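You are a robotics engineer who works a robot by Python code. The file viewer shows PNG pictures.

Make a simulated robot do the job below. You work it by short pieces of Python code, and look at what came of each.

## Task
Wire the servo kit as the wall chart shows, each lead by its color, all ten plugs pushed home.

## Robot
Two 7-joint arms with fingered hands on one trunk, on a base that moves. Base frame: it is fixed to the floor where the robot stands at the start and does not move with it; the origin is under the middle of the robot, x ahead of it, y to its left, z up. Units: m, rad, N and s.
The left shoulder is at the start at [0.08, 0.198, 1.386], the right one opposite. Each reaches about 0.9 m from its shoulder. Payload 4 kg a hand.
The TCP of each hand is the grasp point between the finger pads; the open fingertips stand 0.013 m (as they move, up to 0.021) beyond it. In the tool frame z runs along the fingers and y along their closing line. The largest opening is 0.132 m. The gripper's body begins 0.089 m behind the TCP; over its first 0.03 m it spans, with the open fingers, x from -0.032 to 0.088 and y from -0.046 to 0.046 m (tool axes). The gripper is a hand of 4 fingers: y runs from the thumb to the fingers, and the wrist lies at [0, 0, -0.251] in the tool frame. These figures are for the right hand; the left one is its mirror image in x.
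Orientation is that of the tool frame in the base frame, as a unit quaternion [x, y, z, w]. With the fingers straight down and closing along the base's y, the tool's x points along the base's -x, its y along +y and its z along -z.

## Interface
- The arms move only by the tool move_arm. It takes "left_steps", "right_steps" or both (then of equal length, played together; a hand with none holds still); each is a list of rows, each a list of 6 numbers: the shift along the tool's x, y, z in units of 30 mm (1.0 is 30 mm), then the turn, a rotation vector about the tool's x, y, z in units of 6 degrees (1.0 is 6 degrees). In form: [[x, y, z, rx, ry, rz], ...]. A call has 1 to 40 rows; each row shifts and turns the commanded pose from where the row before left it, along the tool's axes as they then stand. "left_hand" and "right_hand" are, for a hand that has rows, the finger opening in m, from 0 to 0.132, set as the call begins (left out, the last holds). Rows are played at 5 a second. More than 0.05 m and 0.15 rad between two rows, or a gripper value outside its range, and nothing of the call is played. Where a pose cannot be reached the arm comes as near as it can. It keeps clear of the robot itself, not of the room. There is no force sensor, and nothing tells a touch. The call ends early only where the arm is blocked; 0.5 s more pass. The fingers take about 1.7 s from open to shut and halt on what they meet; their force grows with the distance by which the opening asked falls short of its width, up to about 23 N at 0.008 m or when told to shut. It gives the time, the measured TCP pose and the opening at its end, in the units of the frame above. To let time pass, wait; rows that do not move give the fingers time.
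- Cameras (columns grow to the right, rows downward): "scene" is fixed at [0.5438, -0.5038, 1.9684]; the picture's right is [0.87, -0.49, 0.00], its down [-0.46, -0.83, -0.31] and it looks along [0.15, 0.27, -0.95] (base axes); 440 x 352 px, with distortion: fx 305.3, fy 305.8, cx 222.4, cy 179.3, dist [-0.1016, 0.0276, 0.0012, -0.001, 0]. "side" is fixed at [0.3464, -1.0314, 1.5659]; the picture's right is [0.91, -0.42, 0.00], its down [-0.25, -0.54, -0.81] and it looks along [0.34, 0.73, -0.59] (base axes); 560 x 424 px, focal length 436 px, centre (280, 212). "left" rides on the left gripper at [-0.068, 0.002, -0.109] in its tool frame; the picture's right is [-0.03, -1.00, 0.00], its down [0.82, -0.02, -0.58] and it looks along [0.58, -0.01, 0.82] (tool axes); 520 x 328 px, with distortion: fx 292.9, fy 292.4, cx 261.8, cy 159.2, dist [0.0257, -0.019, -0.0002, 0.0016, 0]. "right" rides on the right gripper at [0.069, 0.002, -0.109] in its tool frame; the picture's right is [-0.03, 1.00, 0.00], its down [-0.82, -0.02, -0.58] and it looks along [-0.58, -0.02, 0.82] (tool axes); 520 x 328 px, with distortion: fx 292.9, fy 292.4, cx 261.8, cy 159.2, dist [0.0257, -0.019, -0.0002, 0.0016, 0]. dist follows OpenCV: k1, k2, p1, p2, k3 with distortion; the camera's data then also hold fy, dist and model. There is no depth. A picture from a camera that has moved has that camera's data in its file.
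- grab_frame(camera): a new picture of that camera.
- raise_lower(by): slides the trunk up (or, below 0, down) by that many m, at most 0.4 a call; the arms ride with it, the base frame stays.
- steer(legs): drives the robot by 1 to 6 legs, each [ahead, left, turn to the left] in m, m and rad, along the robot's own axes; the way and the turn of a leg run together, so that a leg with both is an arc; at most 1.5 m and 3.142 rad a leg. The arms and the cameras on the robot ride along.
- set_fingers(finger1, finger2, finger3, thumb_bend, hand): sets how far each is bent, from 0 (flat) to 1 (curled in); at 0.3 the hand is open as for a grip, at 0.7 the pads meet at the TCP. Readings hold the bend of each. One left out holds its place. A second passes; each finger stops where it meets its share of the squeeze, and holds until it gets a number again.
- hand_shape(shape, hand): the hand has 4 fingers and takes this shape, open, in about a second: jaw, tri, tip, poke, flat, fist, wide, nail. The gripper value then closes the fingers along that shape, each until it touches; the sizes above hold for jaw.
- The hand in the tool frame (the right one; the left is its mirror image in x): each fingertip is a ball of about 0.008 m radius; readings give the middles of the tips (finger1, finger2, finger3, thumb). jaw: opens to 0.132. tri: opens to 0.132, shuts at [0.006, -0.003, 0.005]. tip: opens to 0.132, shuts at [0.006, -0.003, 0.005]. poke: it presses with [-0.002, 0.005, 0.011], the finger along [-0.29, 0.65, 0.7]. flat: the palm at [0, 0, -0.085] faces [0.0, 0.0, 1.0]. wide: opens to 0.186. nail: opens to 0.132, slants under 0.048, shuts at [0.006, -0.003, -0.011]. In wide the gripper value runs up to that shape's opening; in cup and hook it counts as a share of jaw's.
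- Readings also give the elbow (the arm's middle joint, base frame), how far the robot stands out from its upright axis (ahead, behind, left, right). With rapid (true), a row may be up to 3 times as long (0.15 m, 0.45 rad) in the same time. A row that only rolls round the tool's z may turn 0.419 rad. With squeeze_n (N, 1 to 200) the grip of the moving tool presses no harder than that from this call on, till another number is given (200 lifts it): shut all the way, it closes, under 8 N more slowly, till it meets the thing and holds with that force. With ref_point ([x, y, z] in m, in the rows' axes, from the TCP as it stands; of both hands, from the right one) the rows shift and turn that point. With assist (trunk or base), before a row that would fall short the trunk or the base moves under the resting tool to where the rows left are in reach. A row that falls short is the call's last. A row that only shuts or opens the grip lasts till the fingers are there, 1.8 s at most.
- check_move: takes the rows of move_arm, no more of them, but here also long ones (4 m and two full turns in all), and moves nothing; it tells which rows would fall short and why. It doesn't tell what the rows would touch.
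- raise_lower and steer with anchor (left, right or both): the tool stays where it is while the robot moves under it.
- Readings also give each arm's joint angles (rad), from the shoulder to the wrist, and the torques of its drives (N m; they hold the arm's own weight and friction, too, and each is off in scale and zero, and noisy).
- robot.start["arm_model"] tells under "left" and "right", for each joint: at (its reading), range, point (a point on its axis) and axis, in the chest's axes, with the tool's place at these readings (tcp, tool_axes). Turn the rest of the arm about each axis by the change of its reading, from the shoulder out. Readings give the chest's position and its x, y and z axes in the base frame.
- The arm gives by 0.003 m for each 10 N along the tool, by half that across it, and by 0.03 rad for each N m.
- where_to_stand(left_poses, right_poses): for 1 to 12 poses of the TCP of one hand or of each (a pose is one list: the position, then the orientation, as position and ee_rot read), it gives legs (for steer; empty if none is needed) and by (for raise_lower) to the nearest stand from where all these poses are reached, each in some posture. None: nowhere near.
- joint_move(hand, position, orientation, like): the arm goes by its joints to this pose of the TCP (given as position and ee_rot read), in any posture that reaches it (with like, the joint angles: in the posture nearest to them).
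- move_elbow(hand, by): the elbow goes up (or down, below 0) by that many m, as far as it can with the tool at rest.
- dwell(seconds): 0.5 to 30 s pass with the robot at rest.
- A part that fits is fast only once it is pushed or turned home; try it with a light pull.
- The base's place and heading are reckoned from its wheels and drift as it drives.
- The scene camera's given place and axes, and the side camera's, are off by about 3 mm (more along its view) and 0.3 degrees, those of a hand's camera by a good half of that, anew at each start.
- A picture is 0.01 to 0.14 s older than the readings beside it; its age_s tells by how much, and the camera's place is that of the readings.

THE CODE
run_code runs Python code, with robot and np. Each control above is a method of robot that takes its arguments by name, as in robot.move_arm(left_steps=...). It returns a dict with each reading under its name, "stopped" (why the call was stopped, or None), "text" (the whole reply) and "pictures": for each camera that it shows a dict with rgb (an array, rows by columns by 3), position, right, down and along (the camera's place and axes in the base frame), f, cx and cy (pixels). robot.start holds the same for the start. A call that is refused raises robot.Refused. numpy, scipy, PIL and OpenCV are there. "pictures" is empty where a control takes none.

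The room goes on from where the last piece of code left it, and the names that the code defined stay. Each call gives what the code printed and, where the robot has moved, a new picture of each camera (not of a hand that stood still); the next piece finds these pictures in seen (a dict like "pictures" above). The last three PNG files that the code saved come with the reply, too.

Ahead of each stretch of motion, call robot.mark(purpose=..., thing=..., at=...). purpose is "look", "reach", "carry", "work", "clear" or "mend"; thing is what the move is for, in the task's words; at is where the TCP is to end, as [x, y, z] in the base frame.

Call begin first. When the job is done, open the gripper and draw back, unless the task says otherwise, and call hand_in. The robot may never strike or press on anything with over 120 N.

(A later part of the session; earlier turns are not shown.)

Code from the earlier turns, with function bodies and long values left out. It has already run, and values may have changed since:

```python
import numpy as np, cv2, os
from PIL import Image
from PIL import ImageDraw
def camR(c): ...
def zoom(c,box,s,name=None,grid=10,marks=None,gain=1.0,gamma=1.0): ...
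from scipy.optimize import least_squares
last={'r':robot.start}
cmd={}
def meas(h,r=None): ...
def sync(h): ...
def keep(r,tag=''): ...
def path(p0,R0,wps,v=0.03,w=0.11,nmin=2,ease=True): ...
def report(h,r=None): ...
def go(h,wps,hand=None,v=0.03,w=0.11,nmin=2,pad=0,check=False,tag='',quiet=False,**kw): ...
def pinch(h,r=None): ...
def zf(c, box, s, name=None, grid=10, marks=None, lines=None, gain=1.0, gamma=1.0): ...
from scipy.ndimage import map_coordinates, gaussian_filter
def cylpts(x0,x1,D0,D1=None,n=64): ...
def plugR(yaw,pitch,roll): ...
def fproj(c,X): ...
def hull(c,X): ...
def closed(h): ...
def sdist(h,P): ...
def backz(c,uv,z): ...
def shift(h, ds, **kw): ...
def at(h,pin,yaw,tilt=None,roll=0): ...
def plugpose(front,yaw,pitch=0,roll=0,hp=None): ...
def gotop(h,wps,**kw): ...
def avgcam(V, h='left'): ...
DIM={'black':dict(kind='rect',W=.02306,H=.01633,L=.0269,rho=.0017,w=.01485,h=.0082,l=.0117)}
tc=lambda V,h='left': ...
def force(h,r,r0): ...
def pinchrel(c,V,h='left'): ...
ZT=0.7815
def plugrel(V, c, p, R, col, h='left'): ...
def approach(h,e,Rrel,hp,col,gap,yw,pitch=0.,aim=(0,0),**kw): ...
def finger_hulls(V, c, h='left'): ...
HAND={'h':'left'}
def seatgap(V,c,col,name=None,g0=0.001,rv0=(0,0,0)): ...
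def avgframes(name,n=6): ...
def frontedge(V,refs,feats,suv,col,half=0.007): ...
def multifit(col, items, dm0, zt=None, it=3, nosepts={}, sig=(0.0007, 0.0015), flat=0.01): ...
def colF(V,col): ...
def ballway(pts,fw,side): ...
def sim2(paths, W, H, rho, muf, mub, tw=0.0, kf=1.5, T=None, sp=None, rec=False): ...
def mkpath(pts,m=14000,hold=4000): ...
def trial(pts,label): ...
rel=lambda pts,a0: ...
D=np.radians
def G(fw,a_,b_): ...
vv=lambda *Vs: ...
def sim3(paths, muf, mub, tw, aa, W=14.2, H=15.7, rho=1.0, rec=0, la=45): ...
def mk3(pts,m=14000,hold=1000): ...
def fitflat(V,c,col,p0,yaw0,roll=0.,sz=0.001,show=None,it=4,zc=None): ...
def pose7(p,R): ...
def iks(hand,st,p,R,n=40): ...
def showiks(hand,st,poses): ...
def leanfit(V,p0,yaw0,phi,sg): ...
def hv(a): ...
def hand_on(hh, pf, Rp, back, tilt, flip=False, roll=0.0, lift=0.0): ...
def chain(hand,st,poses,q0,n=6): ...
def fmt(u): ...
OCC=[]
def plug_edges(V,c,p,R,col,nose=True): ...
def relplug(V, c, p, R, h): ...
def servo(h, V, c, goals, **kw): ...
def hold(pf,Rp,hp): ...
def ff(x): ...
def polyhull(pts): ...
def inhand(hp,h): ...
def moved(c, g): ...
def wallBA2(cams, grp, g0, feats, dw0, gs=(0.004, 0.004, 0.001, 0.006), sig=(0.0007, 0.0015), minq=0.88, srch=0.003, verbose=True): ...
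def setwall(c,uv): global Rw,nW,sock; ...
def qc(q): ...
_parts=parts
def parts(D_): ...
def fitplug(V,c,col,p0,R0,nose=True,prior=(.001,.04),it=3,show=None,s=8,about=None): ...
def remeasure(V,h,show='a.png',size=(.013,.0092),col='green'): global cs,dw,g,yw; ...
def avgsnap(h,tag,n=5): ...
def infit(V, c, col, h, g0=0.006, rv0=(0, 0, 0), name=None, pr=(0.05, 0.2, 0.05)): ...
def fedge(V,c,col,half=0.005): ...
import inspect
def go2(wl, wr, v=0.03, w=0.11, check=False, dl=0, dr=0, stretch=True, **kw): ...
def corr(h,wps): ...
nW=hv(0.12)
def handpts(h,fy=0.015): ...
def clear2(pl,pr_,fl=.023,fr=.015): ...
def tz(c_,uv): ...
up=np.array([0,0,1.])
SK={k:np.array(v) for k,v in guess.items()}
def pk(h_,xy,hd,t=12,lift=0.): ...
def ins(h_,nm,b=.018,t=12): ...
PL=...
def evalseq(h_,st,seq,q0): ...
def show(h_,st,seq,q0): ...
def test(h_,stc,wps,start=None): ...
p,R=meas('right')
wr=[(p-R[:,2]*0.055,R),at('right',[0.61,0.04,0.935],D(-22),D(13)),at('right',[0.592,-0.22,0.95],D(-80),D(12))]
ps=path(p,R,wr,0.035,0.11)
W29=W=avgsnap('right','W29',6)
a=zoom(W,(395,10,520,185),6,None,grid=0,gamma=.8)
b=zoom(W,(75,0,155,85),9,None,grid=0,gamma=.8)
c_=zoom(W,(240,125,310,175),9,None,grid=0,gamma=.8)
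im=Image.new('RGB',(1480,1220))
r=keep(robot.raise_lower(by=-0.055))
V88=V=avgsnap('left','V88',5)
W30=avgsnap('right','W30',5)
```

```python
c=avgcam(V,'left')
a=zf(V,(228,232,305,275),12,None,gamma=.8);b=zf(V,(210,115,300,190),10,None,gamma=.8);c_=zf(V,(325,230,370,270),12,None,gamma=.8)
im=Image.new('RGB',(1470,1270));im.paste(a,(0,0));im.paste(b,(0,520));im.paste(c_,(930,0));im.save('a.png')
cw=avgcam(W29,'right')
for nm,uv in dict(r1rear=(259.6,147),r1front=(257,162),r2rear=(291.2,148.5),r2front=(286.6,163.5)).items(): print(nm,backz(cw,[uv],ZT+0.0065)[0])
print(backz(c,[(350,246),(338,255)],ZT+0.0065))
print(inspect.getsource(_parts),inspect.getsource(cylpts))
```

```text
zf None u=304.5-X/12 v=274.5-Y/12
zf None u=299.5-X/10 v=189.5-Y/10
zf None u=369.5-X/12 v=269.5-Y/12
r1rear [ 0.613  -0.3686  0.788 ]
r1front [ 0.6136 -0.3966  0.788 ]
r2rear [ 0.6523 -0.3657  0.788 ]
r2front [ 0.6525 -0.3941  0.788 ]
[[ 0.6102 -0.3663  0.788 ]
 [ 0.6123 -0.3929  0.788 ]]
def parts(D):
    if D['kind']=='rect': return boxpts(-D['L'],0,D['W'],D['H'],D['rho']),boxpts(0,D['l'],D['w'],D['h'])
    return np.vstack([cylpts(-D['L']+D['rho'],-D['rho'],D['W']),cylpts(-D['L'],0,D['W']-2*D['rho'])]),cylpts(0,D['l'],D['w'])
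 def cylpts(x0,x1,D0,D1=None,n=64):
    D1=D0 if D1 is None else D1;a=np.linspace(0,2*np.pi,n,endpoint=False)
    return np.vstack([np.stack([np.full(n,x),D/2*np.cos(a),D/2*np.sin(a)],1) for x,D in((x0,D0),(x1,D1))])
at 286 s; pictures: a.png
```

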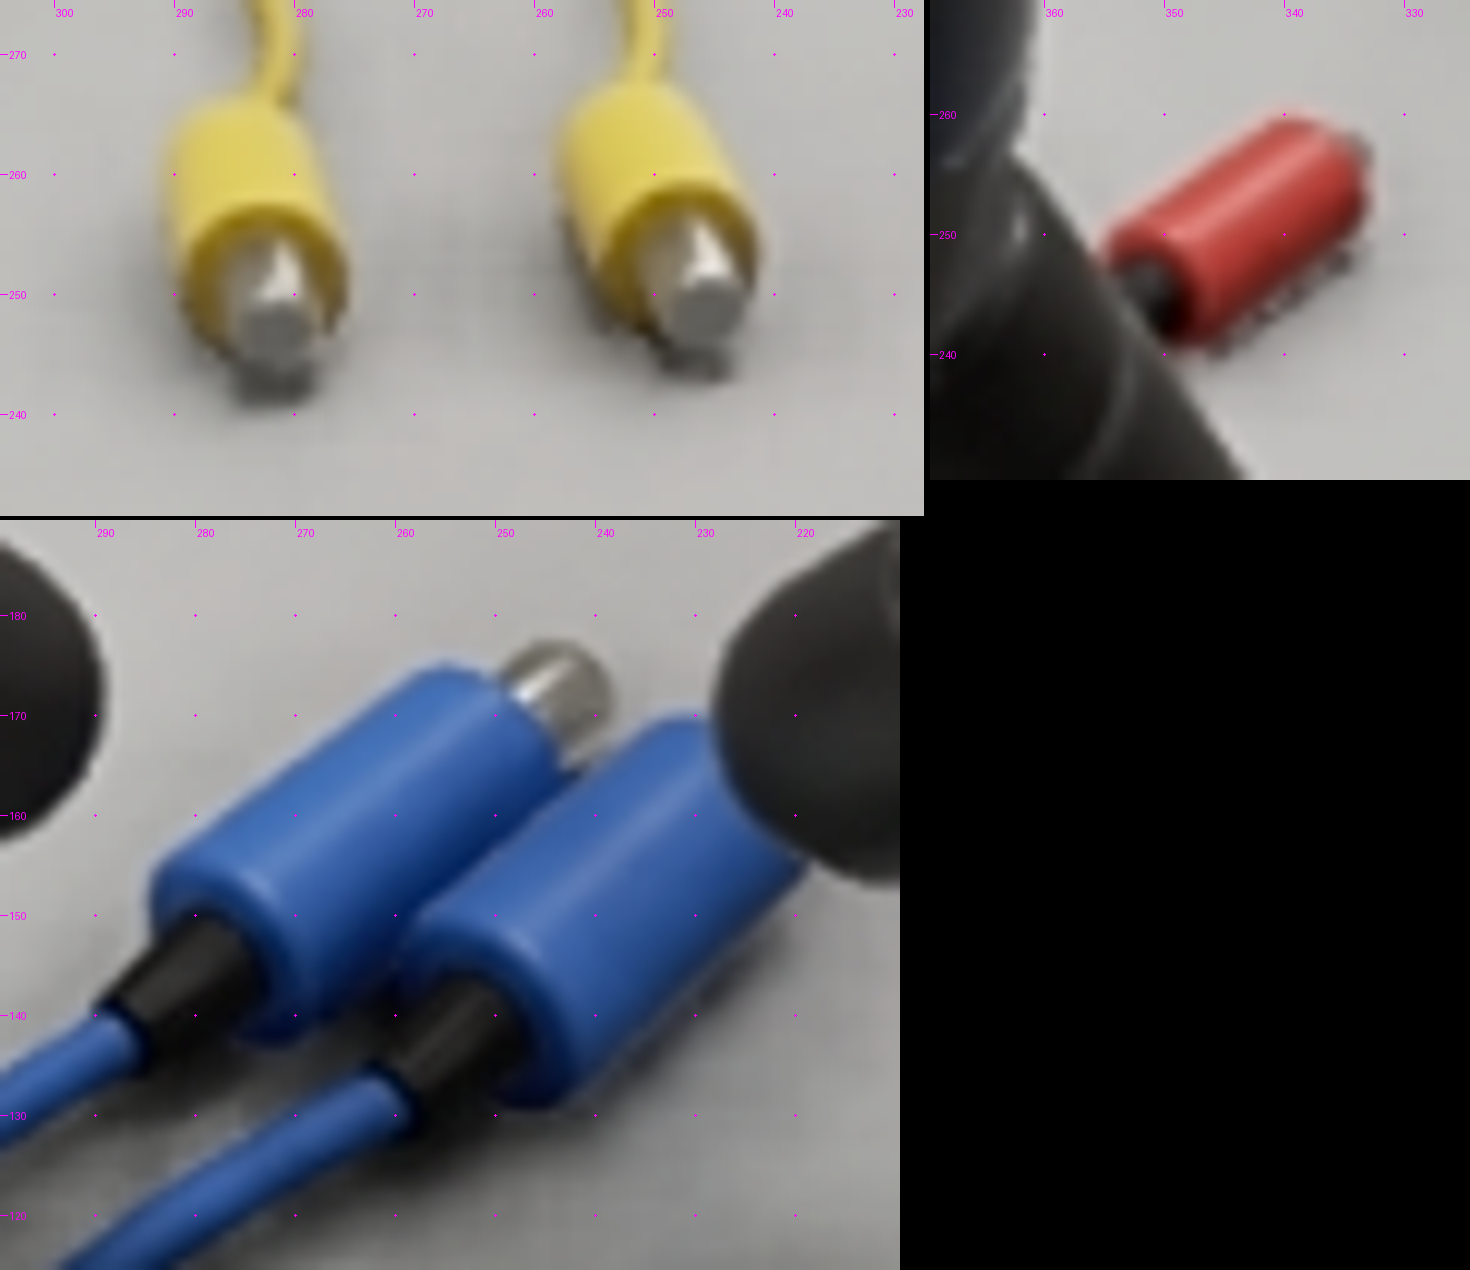

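```python
DIM['red']=dict(kind='round',W=.013,H=.013,L=.027,rho=.0015,w=.0055,h=.0055,l=.012)
pR1=np.array([0.6123,-0.3935,ZT+0.0065]);RR1=plugR(D(-88.5),0,0)
pre=hand_on('left',pR1+[0,0,.0025],RR1,.018,D(12),lift=.03)
mid=at('left',[0.54,-0.30,0.85],D(-80),D(13))
robot.mark(purpose='reach',thing='red plug for controller LAMP socket',at=[float(x) for x in pre[0]])
r=keep(robot.set_fingers(hand='left',finger2=0.64,finger3=0.645))
go('left',corr('left',[mid,pre]),check=True)
r=gotop('left',[mid,pre]);print(r['left_fingertips'])
HAND['h']='left';OCC.clear();V89=V=avgsnap('left','V89',5);c=avgcam(V,'left');B,Nn=parts(DIM['red'])
u=fproj(c,pR1)[0].astype(int);zf(V,(u[0]-50,u[1]-55,u[0]+85,u[1]+35),9,'a.png',gamma=.7,lines=[closed(hull(c,pR1+B@RR1.T))])
```

```text
10 rows every row is in reach
left fingertips at the last pose, as now bent (base frame): [[0.508, -0.332, 0.828], [0.594, -0.369, 0.818], [0.63, -0.368, 0.818], [0.712, -0.327, 0.83]]
left t 290.0 stop None p [ 0.6119 -0.3512  0.8195] err mm [ 0.   0.2 -2. ] rot err [-0.0022  0.0046  0.0045] open 0.189 q [-0.323, -0.033, 0.686, 1.321, 2.421, 2.426, -0.503] chest z 1.2592
[[-0.0186, 0.1031, -0.0133], [0.0175, 0.0183, 0.0054], [0.0182, -0.0181, 0.0056], [-0.0183, -0.1009, -0.015]]
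zf a.png u=340.5-X/9 v=193.5-Y/9
at 290 s; pictures: scene, left, side, a.png
```

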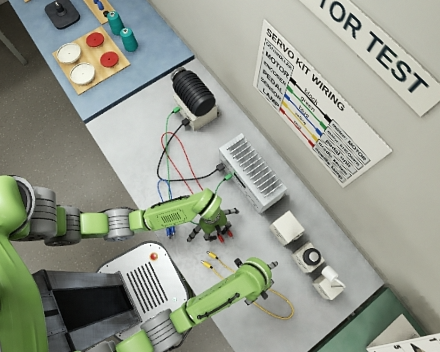

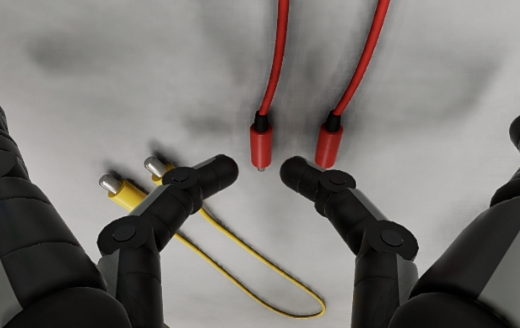

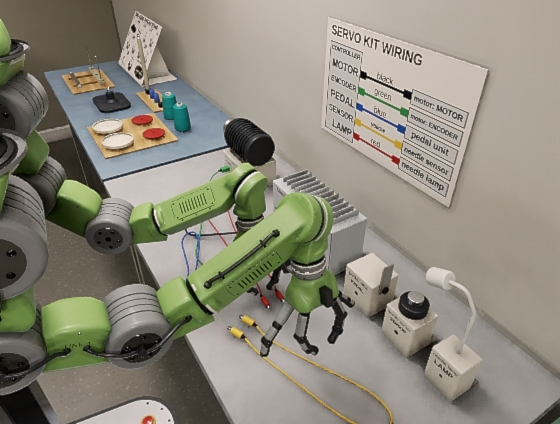

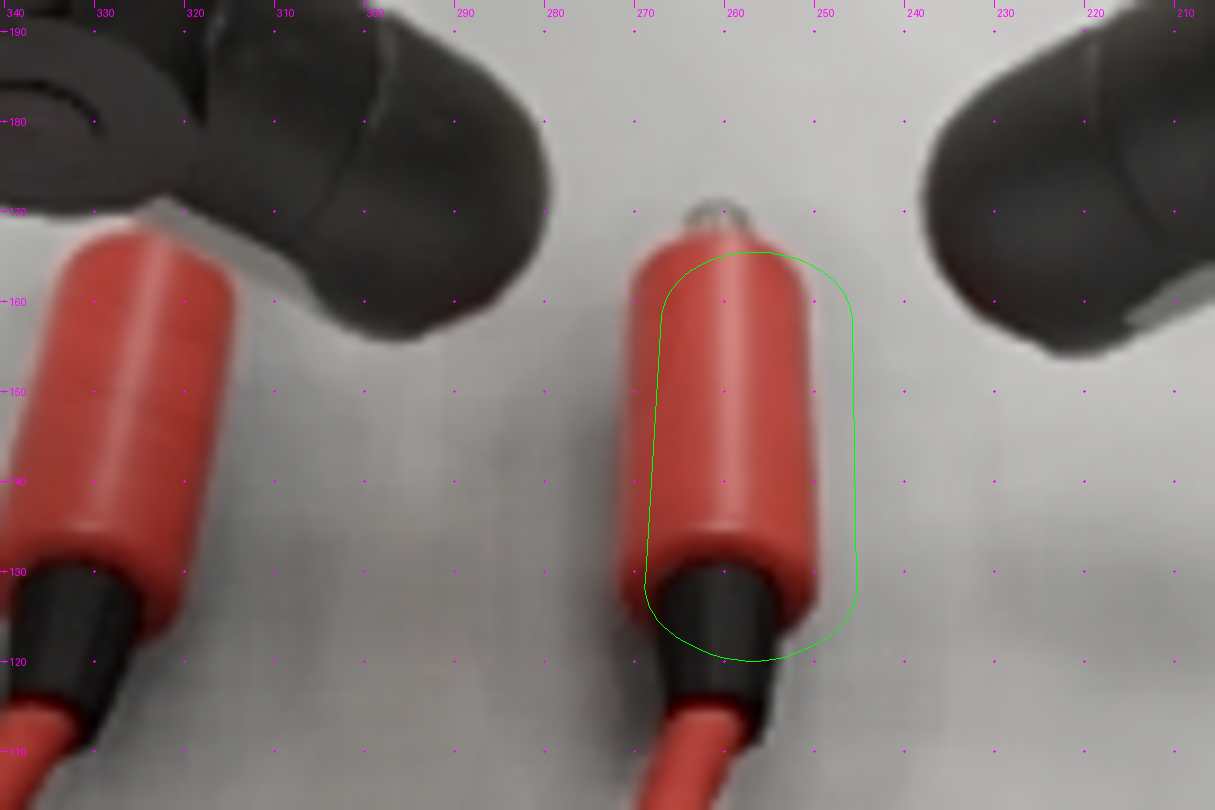

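```python
BIAS={'left':0.25,'right':0.3}
def fitround(views,col,items,free=True,it=4,show=None,zt=None,s_=9):
    # plugs lying on the bench; items: [(front xy, yaw)], views: [(V,cam,hand,[item numbers])]
    zt=ZT if zt is None else zt;D0=dict(DIM[col]);x=np.r_[D0['W'],D0['L'],D0['rho'],np.concatenate([np.r_[a,b] for a,b in items])];x0=x.copy()
    def un(x):
        D2=dict(D0);D2.update(W=x[0],H=x[0],L=x[1],rho=x[2]);return D2,[(np.r_[a[:2],zt+x[0]/2],plugR(a[2],0,0)) for a in x[3:].reshape(-1,3)]
    for _ in range(it):
        DIM[col],ps=un(x);EE=[]
        for V_,c_,h_,js in views:
            HAND['h']=h_
            for j in js:
                E=plug_edges(V_,c_,*ps[j],col,False)[0]
                for k,(p_,R_) in enumerate(ps):
                    if k!=j and len(E): E=E[sdist(hull(c_,p_+parts(DIM[col])[0]@R_.T),E)>2.0]
                EE.append((c_,j,E,BIAS[h_]))
        def f_(x):
            D2,ps=un(x);B_=parts(D2)[0]
            return np.concatenate([(sdist(hull(c_,ps[j][0]+B_@ps[j][1].T),E)-b)/.5 for c_,j,E,b in EE]+[(x[:3]-x0[:3])/(np.array([.003,.003,.0004]) if free else 1e-6)])
        s=least_squares(f_,x,x_scale=1e-3,loss='soft_l1');x=s.x
    DIM[col],ps=un(x);print(col,'W,L,rho',np.round(1e3*x[:3],2),'pts',[len(e_[2]) for e_ in EE],'rms %.2f'%(.5*np.sqrt(np.mean(s.fun[:-3]**2))),[(np.round(p_,4).tolist(),round(np.degrees(a),1)) for (p_,R_),a in zip(ps,x[5::3])])
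    if show:
        V_,c_,h_,js=views[0];B_,N_=parts(DIM[col]);ln=[closed(hull(c_,ps[j][0]+B_@ps[j][1].T)) for j in js]+[(closed(hull(c_,ps[j][0]+N_@ps[j][1].T)),(0,0,255)) for j in js]
        al=np.vstack([l_[0] if isinstance(l_,tuple) else l_ for l_ in ln]);zf(V_,(*(al.min(0)-12),*(al.max(0)+12)),s_,show,gamma=.7,lines=ln)
    return ps
DIM['red'].update(W=.012,H=.012)
psR=fitround([(V,c,'left',[0,1])],'red',[((0.6145,-0.3955),D(-89)),((0.654,-0.393),D(-89))],show='a.png')
DIM['yellow']=dict(kind='round',W=.017,H=.017,L=.027,rho=.0015,w=.0095,h=.0095,l=.012)
c88=avgcam(V88,'left');print(backz(c88,[(282.5,250),(247.5,252)],ZT+.0085),backz(c,[(116,189),(160,170)],ZT+.0085))
zf(V,(88,145,185,220),12,'b.png',gamma=.8)
```

```text
red W,L,rho [11.98 29.26  1.43] pts [99, 84] rms 0.18 [([0.6151, -0.3963, 0.7875], -86.8), ([0.6541, -0.3937, 0.7875], -86.8)]
zf a.png u=353.5-X/9 v=188.5-Y/9
[[ 0.5459 -0.4001  0.79  ]
 [ 0.5122 -0.4203  0.79  ]] [[ 0.5178 -0.4274  0.79  ]
 [ 0.5518 -0.4053  0.79  ]]
zf b.png u=184.5-X/12 v=219.5-Y/12
at 290 s; pictures: a.png, b.png
```

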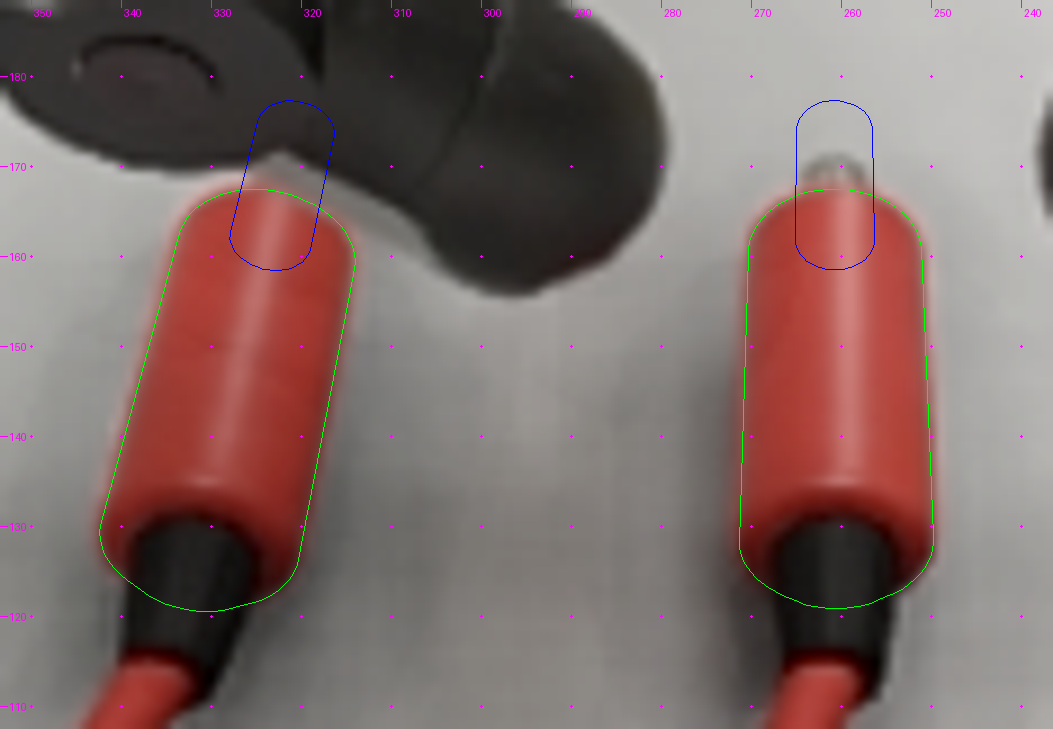

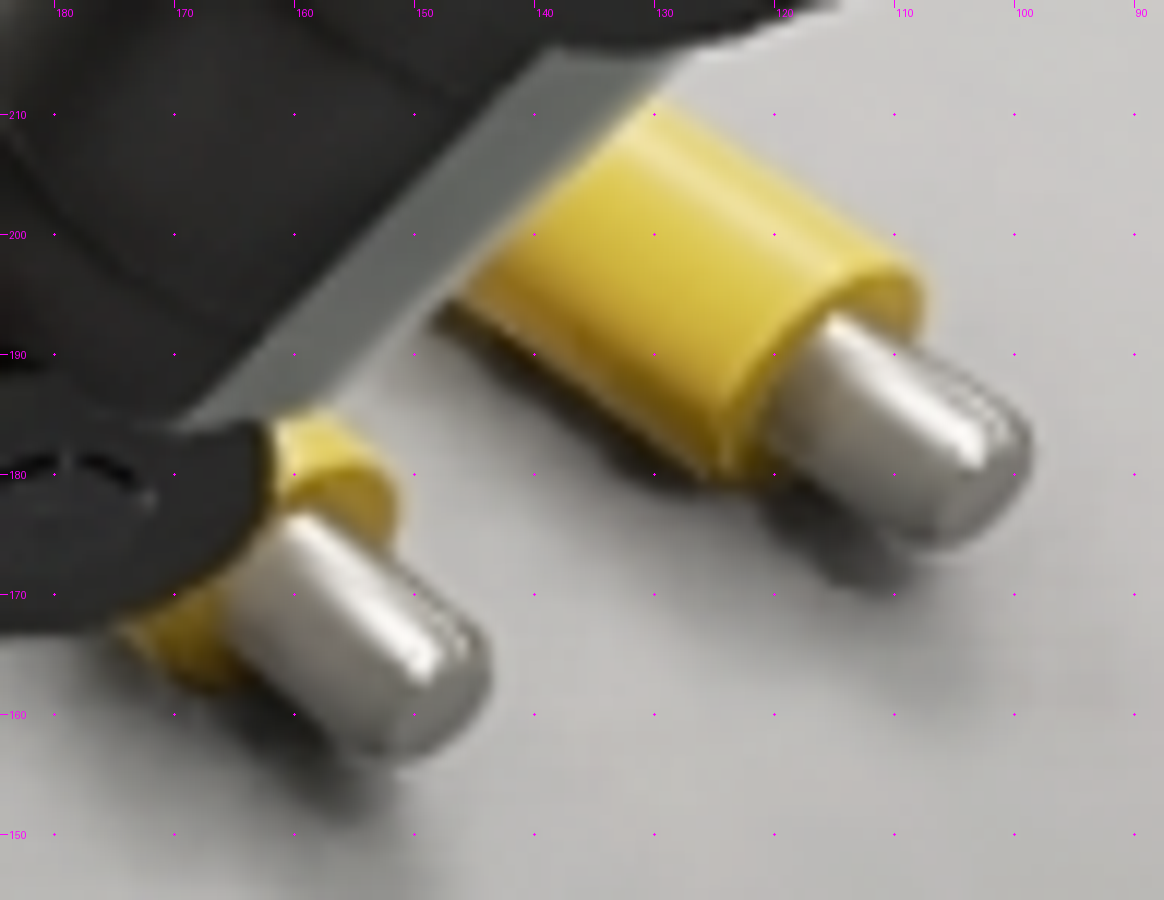

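```python
DIM['red'].update(l=.0076,prof=[(0,.00275),(.0064,.00275),(.0076,.0016)])
p1,R1=psR[0];pg=p1.copy();pg[2]=0.7905
goal=hand_on('left',pg,R1,.0205,D(12));mid=hand_on('left',pg,R1,.0205,D(12),lift=.015)
robot.mark(purpose='reach',thing='red plug for controller LAMP socket',at=[float(x) for x in goal[0]])
r0=last['r'];r=servo('left',V,c,[mid,goal],v=0.008)
print('pinch',pinch('left'),'F',force('left',r,r0),r['left_fingertips'][1:3])
V90=V=avgsnap('left','V90',5);c=avgcam(V,'left')
ps=fitround([(V,c,'left',[0])],'red',[(p1[:2],D(-86.8)),(psR[1][0][:2],D(-86.8))],free=False)
p2,R2=ps[0];relplug(V,c,p2,R2,'left');B,Nn=parts(DIM['red'])
u=fproj(c,p2)[0].astype(int);zf(V,(u[0]-50,u[1]-65,u[0]+90,u[1]+30),9,'a.png',gamma=.7,lines=[closed(hull(c,p2+B@R2.T)),(closed(hull(c,p2+Nn@R2.T)),(0,0,255))])
```

```text
left t 291.6 stop None p [ 0.6129 -0.3576  0.7917] err mm [ 0.3  0.9 -1.5] rot err [0.0046 0.003  0.0014] open 0.189 q [-0.344, -0.005, 0.593, 1.319, 2.496, 2.295, -0.387] chest z 1.2592
pinch [ 0.6139 -0.3762  0.7904] F [ 0.1  0.3 -1.2] [[0.0175, 0.0183, 0.0054], [0.0182, -0.0181, 0.0056]]
red W,L,rho [11.98 29.26  1.43] pts [110] rms 0.31 [([0.6144, -0.3946, 0.7875], -86.9), ([0.6541, -0.3937, 0.7875], -86.8)]
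pinch in plug axes (fwd,left,up) mm [-19.6   0.4   2.8]
zf a.png u=346.5-X/9 v=220.5-Y/9
at 292 s; pictures: scene, left, side, a.png
```

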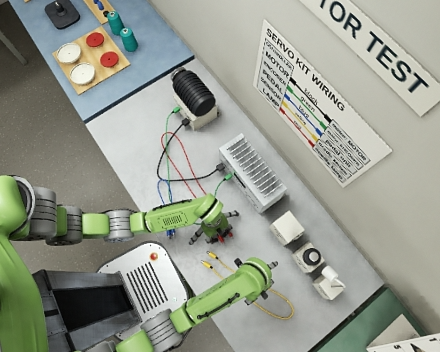

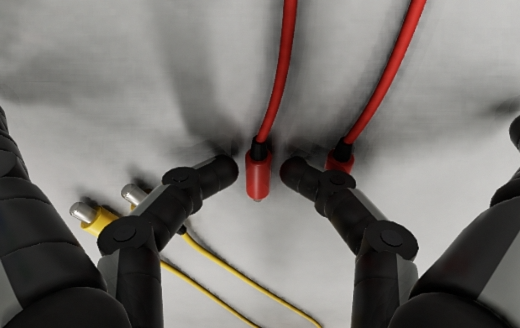

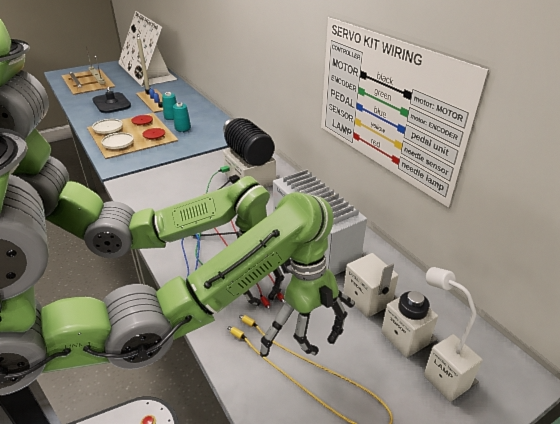

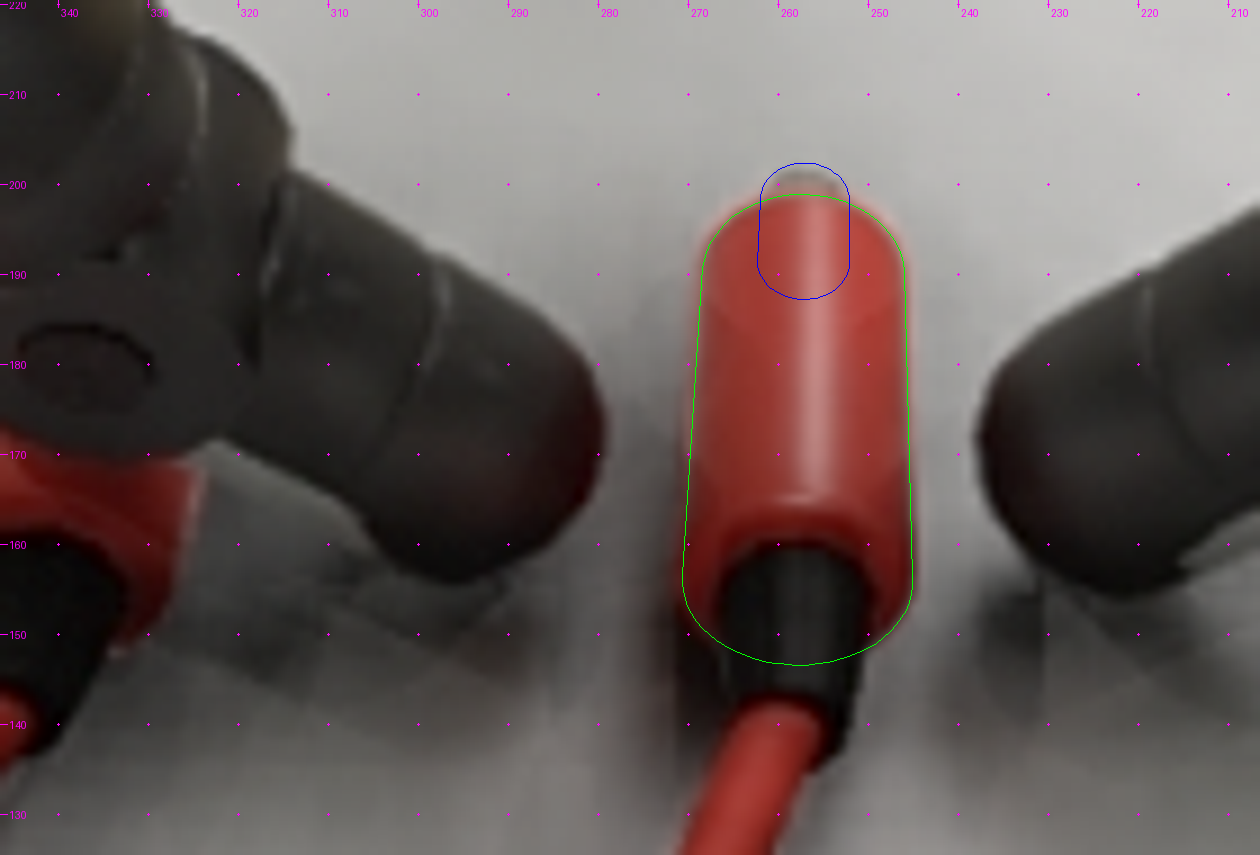

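```python
r0=last['r'];r=shift('left',[-up*0.0016-R2[:,0]*0.0006-R2[:,1]*0.0003],v=0.002);print('F',force('left',r,r0),r['left_fingertips'][1:3])
r=keep(robot.set_fingers(hand='left',finger2=0.695,finger3=0.695));print(r['left_bend'],r['left_fingertips'][1:3],'F',force('left',r,r0));report('left')
V91=V=avgsnap('left','V91',5);c=avgcam(V,'left')
ps=fitround([(V,c,'left',[0])],'red',[(p2[:2],D(-86.8)),(psR[1][0][:2],D(-86.8))],free=False)
p3,R3=ps[0];pt,Rt=relplug(V,c,p3,R3,'left');HP=(Rt.T@(p3-pt),Rt.T@R3);inhand(HP,'left')
u=fproj(c,p3)[0].astype(int);zf(V,(u[0]-50,u[1]-65,u[0]+90,u[1]+30),9,'a.png',gamma=.7,lines=[closed(hull(c,p3+B@R3.T)),(closed(hull(c,p3+Nn@R3.T)),(0,0,255))])
```

```text
left t 292.4 stop None p [ 0.6114 -0.357   0.7922] err mm [-0.8  1.   0.6] rot err [0.0017 0.0031 0.0028] open 0.189 q [-0.342, -0.009, 0.593, 1.323, 2.499, 2.295, -0.387] chest z 1.2593
pinch [ 0.6124 -0.3756  0.791 ]
F [ 0.3  0.6 -2.8] [[0.0187, 0.0167, 0.0056], [0.0182, -0.0181, 0.0056]]
[0.0, 0.65, 0.69, 0.0] [[0.0174, 0.0156, 0.0067], [0.0176, -0.0107, 0.0054]] F [ 2.   0.1 -5.6]
left t 293.6 stop None p [ 0.6107 -0.3565  0.7932] err mm [-1.5  1.5  1.6] rot err [-0.0026  0.0069 -0.0005] open 0.189 q [-0.339, -0.007, 0.597, 1.321, 2.499, 2.302, -0.393] chest z 1.26
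red W,L,rho [11.98 29.26  1.43] pts [60] rms 0.39 [([0.6123, -0.3952, 0.7875], -85.7), ([0.6541, -0.3937, 0.7875], -86.8)]
pinch in plug axes (fwd,left,up) mm [-20.8   1.7   4. ]
pinch in plug [-20.8   1.7   4. ] plug ypr in hand [ 1.3 12.   0.4]
zf a.png u=344.5-X/9 v=219.5-Y/9
at 294 s; pictures: scene, side, a.png
```

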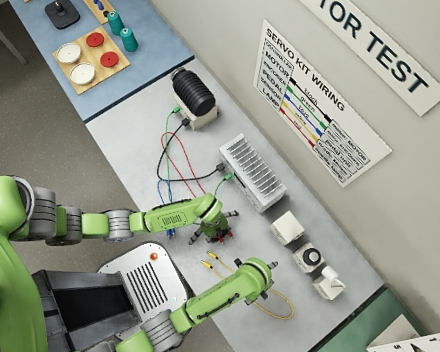

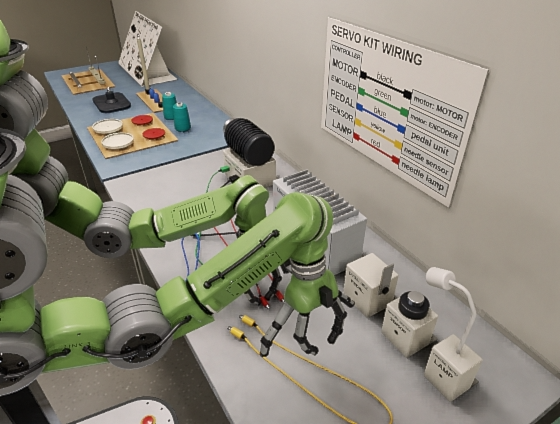

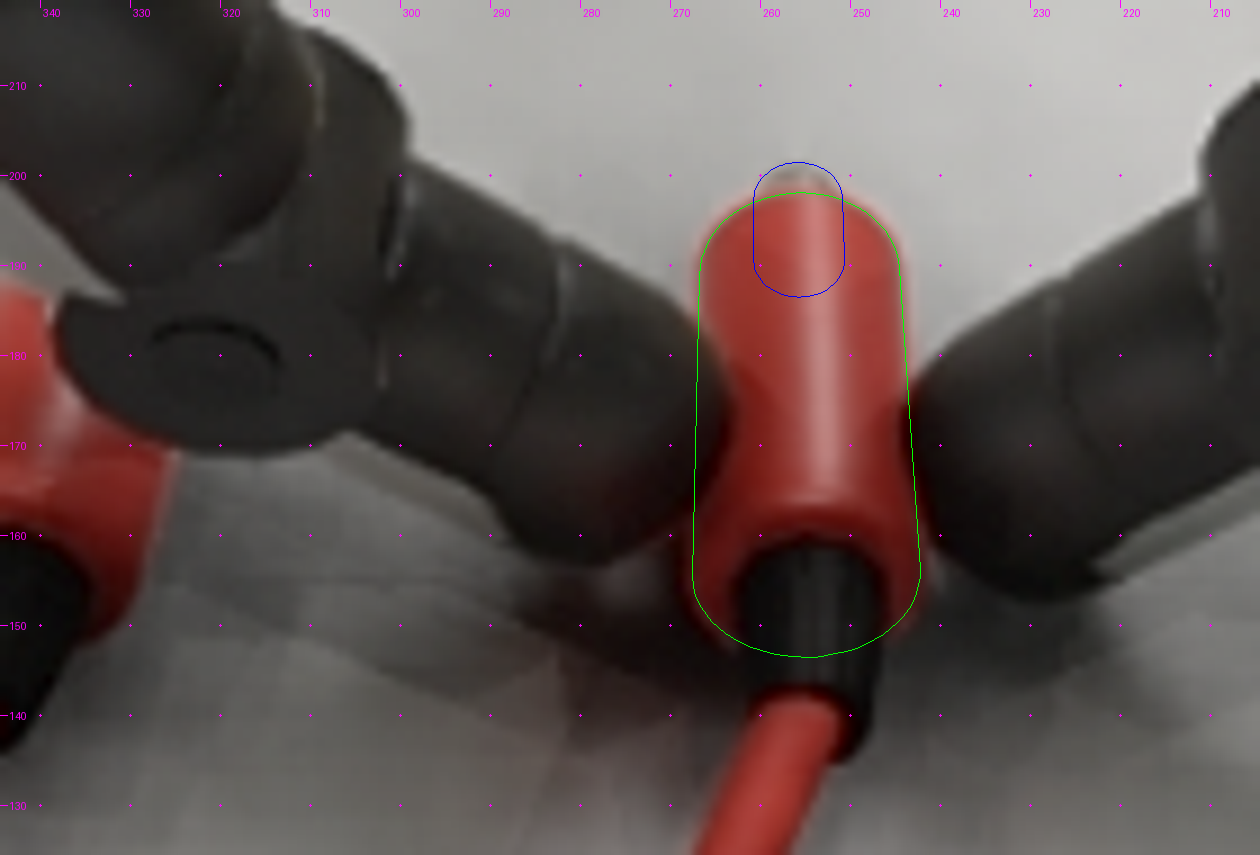

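```python
robot.mark(purpose='carry',thing='red plug to controller LAMP socket',at=[float(x) for x in cmd['left'][0]+up*0.014])
r=shift('left',[up*0.004,up*0.014],v=0.003);print(r['left_bend'],r['left_fingertips'][1:3],'F',force('left',r,r0))
V92=V=avgsnap('left','V92',5);c=avgcam(V,'left');t_=tc(V,'left')
u=fproj(t_,HP[0])[0].astype(int);zf(V,(u[0]-50,u[1]-65,u[0]+60,u[1]+30),9,'a.png',gamma=.7,lines=[closed(hull(t_,HP[0]+B@HP[1].T)),(closed(hull(t_,HP[0]+Nn@HP[1].T)),(0,0,255))])
```

```text
left t 295.5 stop None p [ 0.6122 -0.3552  0.8031] err mm [-0.   2.8 -2.5] rot err [0.0046 0.0033 0.0042] open 0.189 q [-0.342, -0.014, 0.627, 1.325, 2.463, 2.347, -0.417] chest z 1.2588
pinch [ 0.6132 -0.3738  0.8018]
[0.0, 0.66, 0.68, 0.0] [[0.0173, 0.0135, 0.0082], [0.0176, -0.0114, 0.0036]] F [-0.2 -0.2  1.2]
zf a.png u=314.5-X/9 v=219.5-Y/9
at 296 s; pictures: scene, left, side, a.png
```

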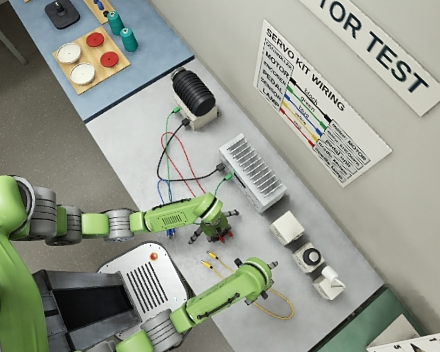

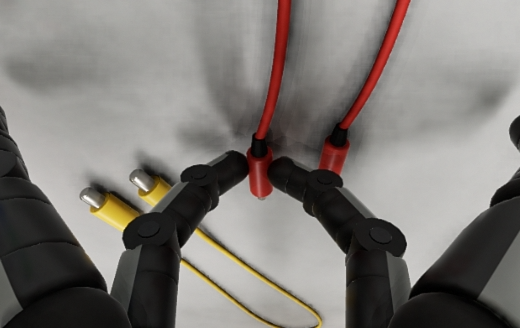

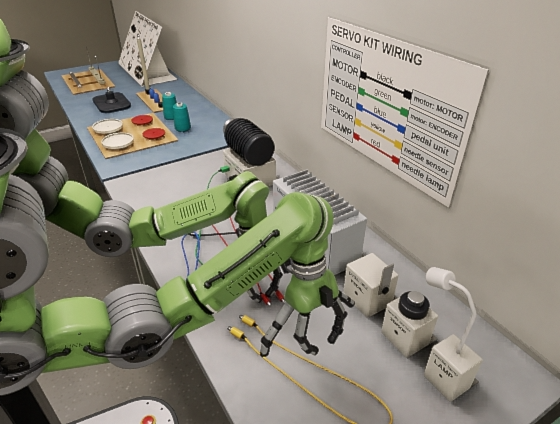

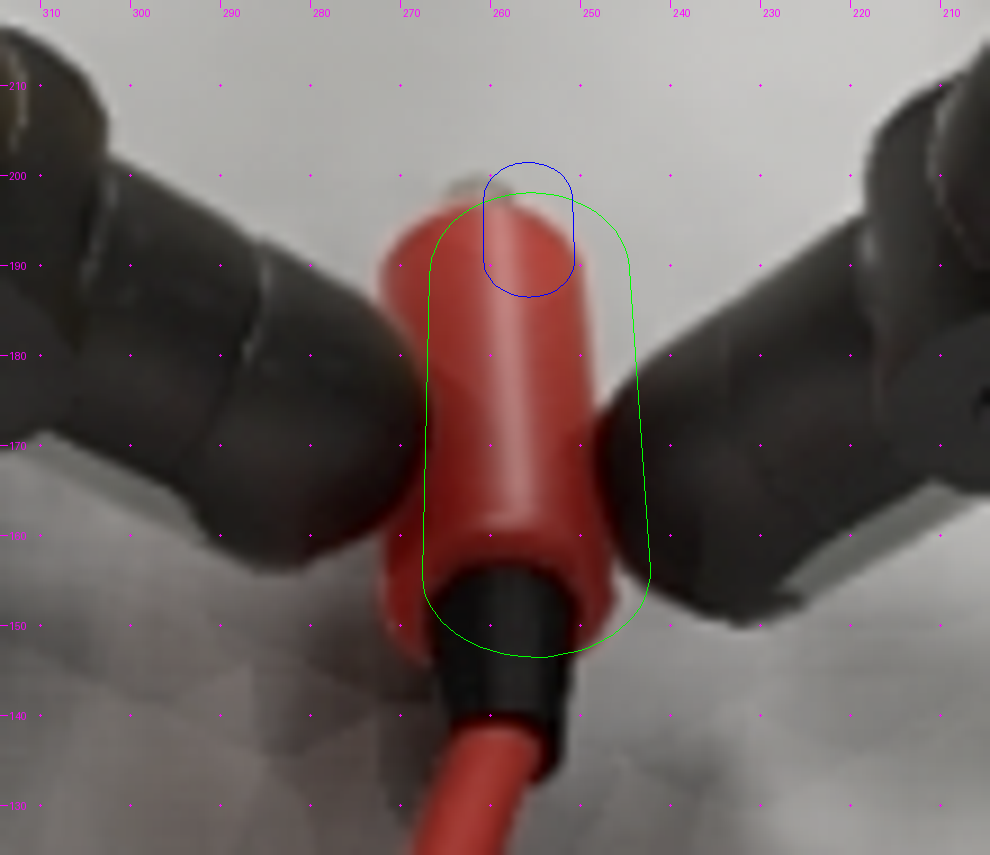

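```python
HP0=HP;HP=(HP0[0]+HP0[1]@[0,.0024,-.0012],HP0[1]@plugR(D(1.2),0,0))
front=SK['cLAMP']+[0.0015,0.001,0.004]-nW*(0.0076+0.024)
wl=[plugpose([0.625,-0.385,0.828],D(-80)),plugpose([0.685,-0.30,0.842],D(-35)),plugpose(front,0.12)]
go('left',corr('left',wl),v=0.02,w=0.09,check=True)
robot.mark(purpose='carry',thing='red plug to controller LAMP socket',at=[float(x) for x in wl[-1][0]])
r=gotop('left',wl,v=0.02,w=0.09);print(r['left_bend'],r['left_fingertips'][1:3])
V93=V=avgsnap('left','V93',5);c=avgcam(V,'left');t_=tc(V,'left')
u=fproj(t_,HP[0])[0].astype(int);zf(V,(u[0]-50,u[1]-65,u[0]+60,u[1]+45),9,'a.png',gamma=.7,lines=[closed(hull(t_,HP[0]+B@HP[1].T)),(closed(hull(t_,HP[0]+Nn@HP[1].T)),(0,0,255))])
```

```text
21 rows every row is in reach
left fingertips at the last pose, as now bent (base frame): [[0.69, -0.35, 0.844], [0.723, -0.257, 0.829], [0.72, -0.233, 0.834], [0.675, -0.146, 0.844]]
left t 300.1 stop None p [ 0.7031 -0.2455  0.8338] err mm [ 0.4  1.9 -2.9] rot err [ 0.0036 -0.0037 -0.001 ] open 0.189 q [-0.19, 0.173, 0.442, 1.415, 2.255, 2.292, 0.979] chest z 1.2588
[0.0, 0.66, 0.68, 0.0] [[0.0173, 0.0135, 0.0082], [0.0176, -0.0114, 0.0036]]
zf a.png u=319.5-X/9 v=232.5-Y/9
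at 300 s; pictures: scene, left, side, a.png
```

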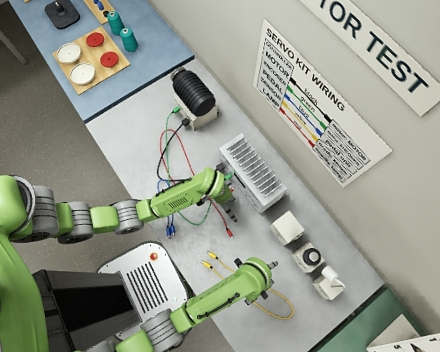

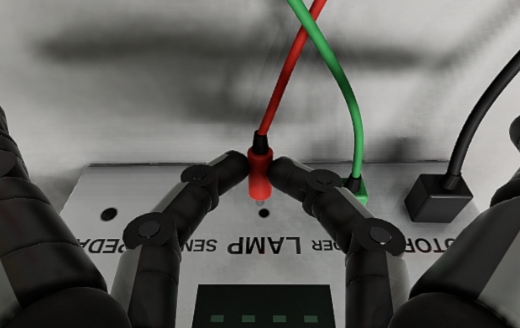

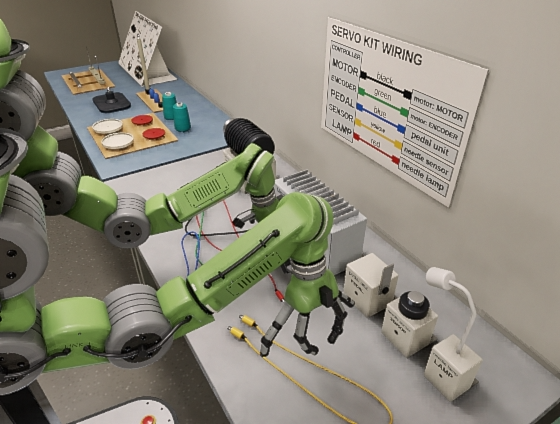

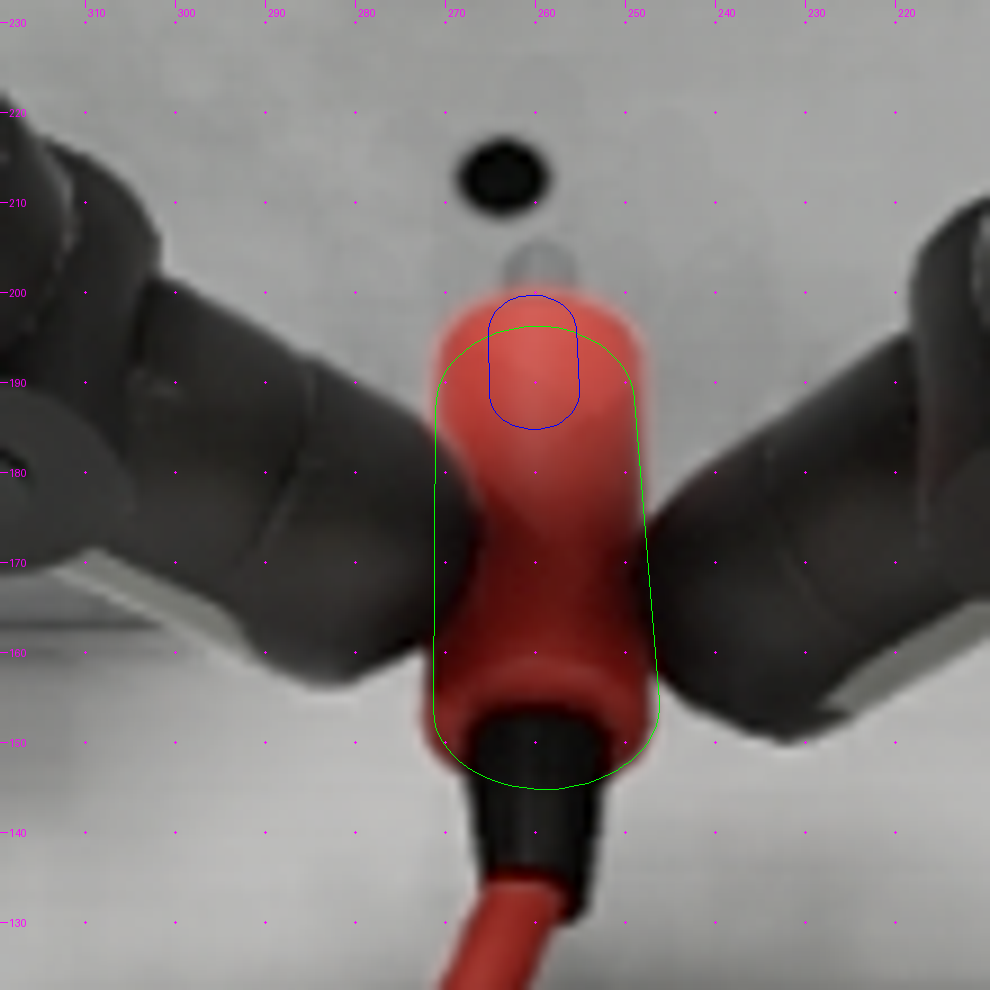

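```python
def axprof(V,t_,p,R,xs):
    uv=fproj(t_,p+np.outer(xs,R[:,0]));a=V['rgb'].astype(float)
    return uv,np.stack([np.mean([map_coordinates(a[...,k],[uv[:,1],uv[:,0]+o],order=3) for o in(-1,0,1)],0) for k in range(3)],1)
import matplotlib;matplotlib.use('Agg');import matplotlib.pyplot as plt
t_=tc(V93,'left');fig,ax=plt.subplots(4,1,figsize=(14,11))
HP90=(lambda c_:(lambda Rt_:(Rt_.T@(p2-(c_['position']-Rt_@t_['position'])),Rt_.T@R2))(camR(c_).T@camR(t_)))(avgcam(V90,'left'))
for a_,(nm,Vv,hp) in zip(ax,[('V90',V90,HP90),('V91',V91,HP0),('V92',V92,HP),('V93',V93,HP)]):
    uv,pr_=axprof(Vv,t_,*hp,np.linspace(-.05,.022,400))
    for k,cl in enumerate('rgb'): a_.plot(uv[:,1],pr_[:,k],cl)
    a_.set_title(nm);a_.set_xlim(128,212);a_.set_xticks(range(128,212,2));a_.grid()
plt.tight_layout();plt.savefig('a.png',dpi=100)
```

```text
Traceback (most recent call last):
  File "code204", line 4, in <module>
    import matplotlib;matplotlib.use('Agg');import matplotlib.pyplot as plt
    ^^^^^^^^^^^^^^^^^
ModuleNotFoundError: No module named 'matplotlib'
at 300 s; pictures: none, as the robot has not moved
```

```python
def plotprof(items,name,v0=126,v1=214,Hh=270):
    Wd=1400;im=Image.new('RGB',(Wd,Hh*len(items)),'white');dr=ImageDraw.Draw(im)
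    for i,(nm,v,pr_) in enumerate(items):
        y0=Hh*(i+1)-15
        for vv_ in range(v0,v1,2):
            X=(vv_-v0)/(v1-v0)*Wd;dr.line([(X,y0),(X,y0-Hh+20)],fill=(225,225,225));dr.text((X-8,y0+2),str(vv_),fill=(0,0,0))
        for k,cl in enumerate([(255,0,0),(0,160,0),(0,0,255)]): dr.line([((a-v0)/(v1-v0)*Wd,y0-b*(Hh-20)/230) for a,b in zip(v,pr_[:,k])],fill=cl)
        dr.text((5,y0-Hh+25),nm,fill=(0,0,0))
    im.save(name)
t_=tc(V93,'left')
HP90=(lambda c_:(lambda Rt_:(Rt_.T@(p2-(c_['position']-Rt_@t_['position'])),Rt_.T@R2))(camR(c_).T@camR(t_)))(avgcam(V90,'left'))
its=[]
for nm,Vv,hp in [('V90',V90,HP90),('V91',V91,HP0),('V92',V92,HP),('V93',V93,HP)]:
    uv,pr_=axprof(Vv,t_,*hp,np.linspace(-.05,.026,400));its.append((nm,uv[:,1],pr_))
plotprof(its,'a.png')
```

```text
at 300 s; pictures: a.png
```

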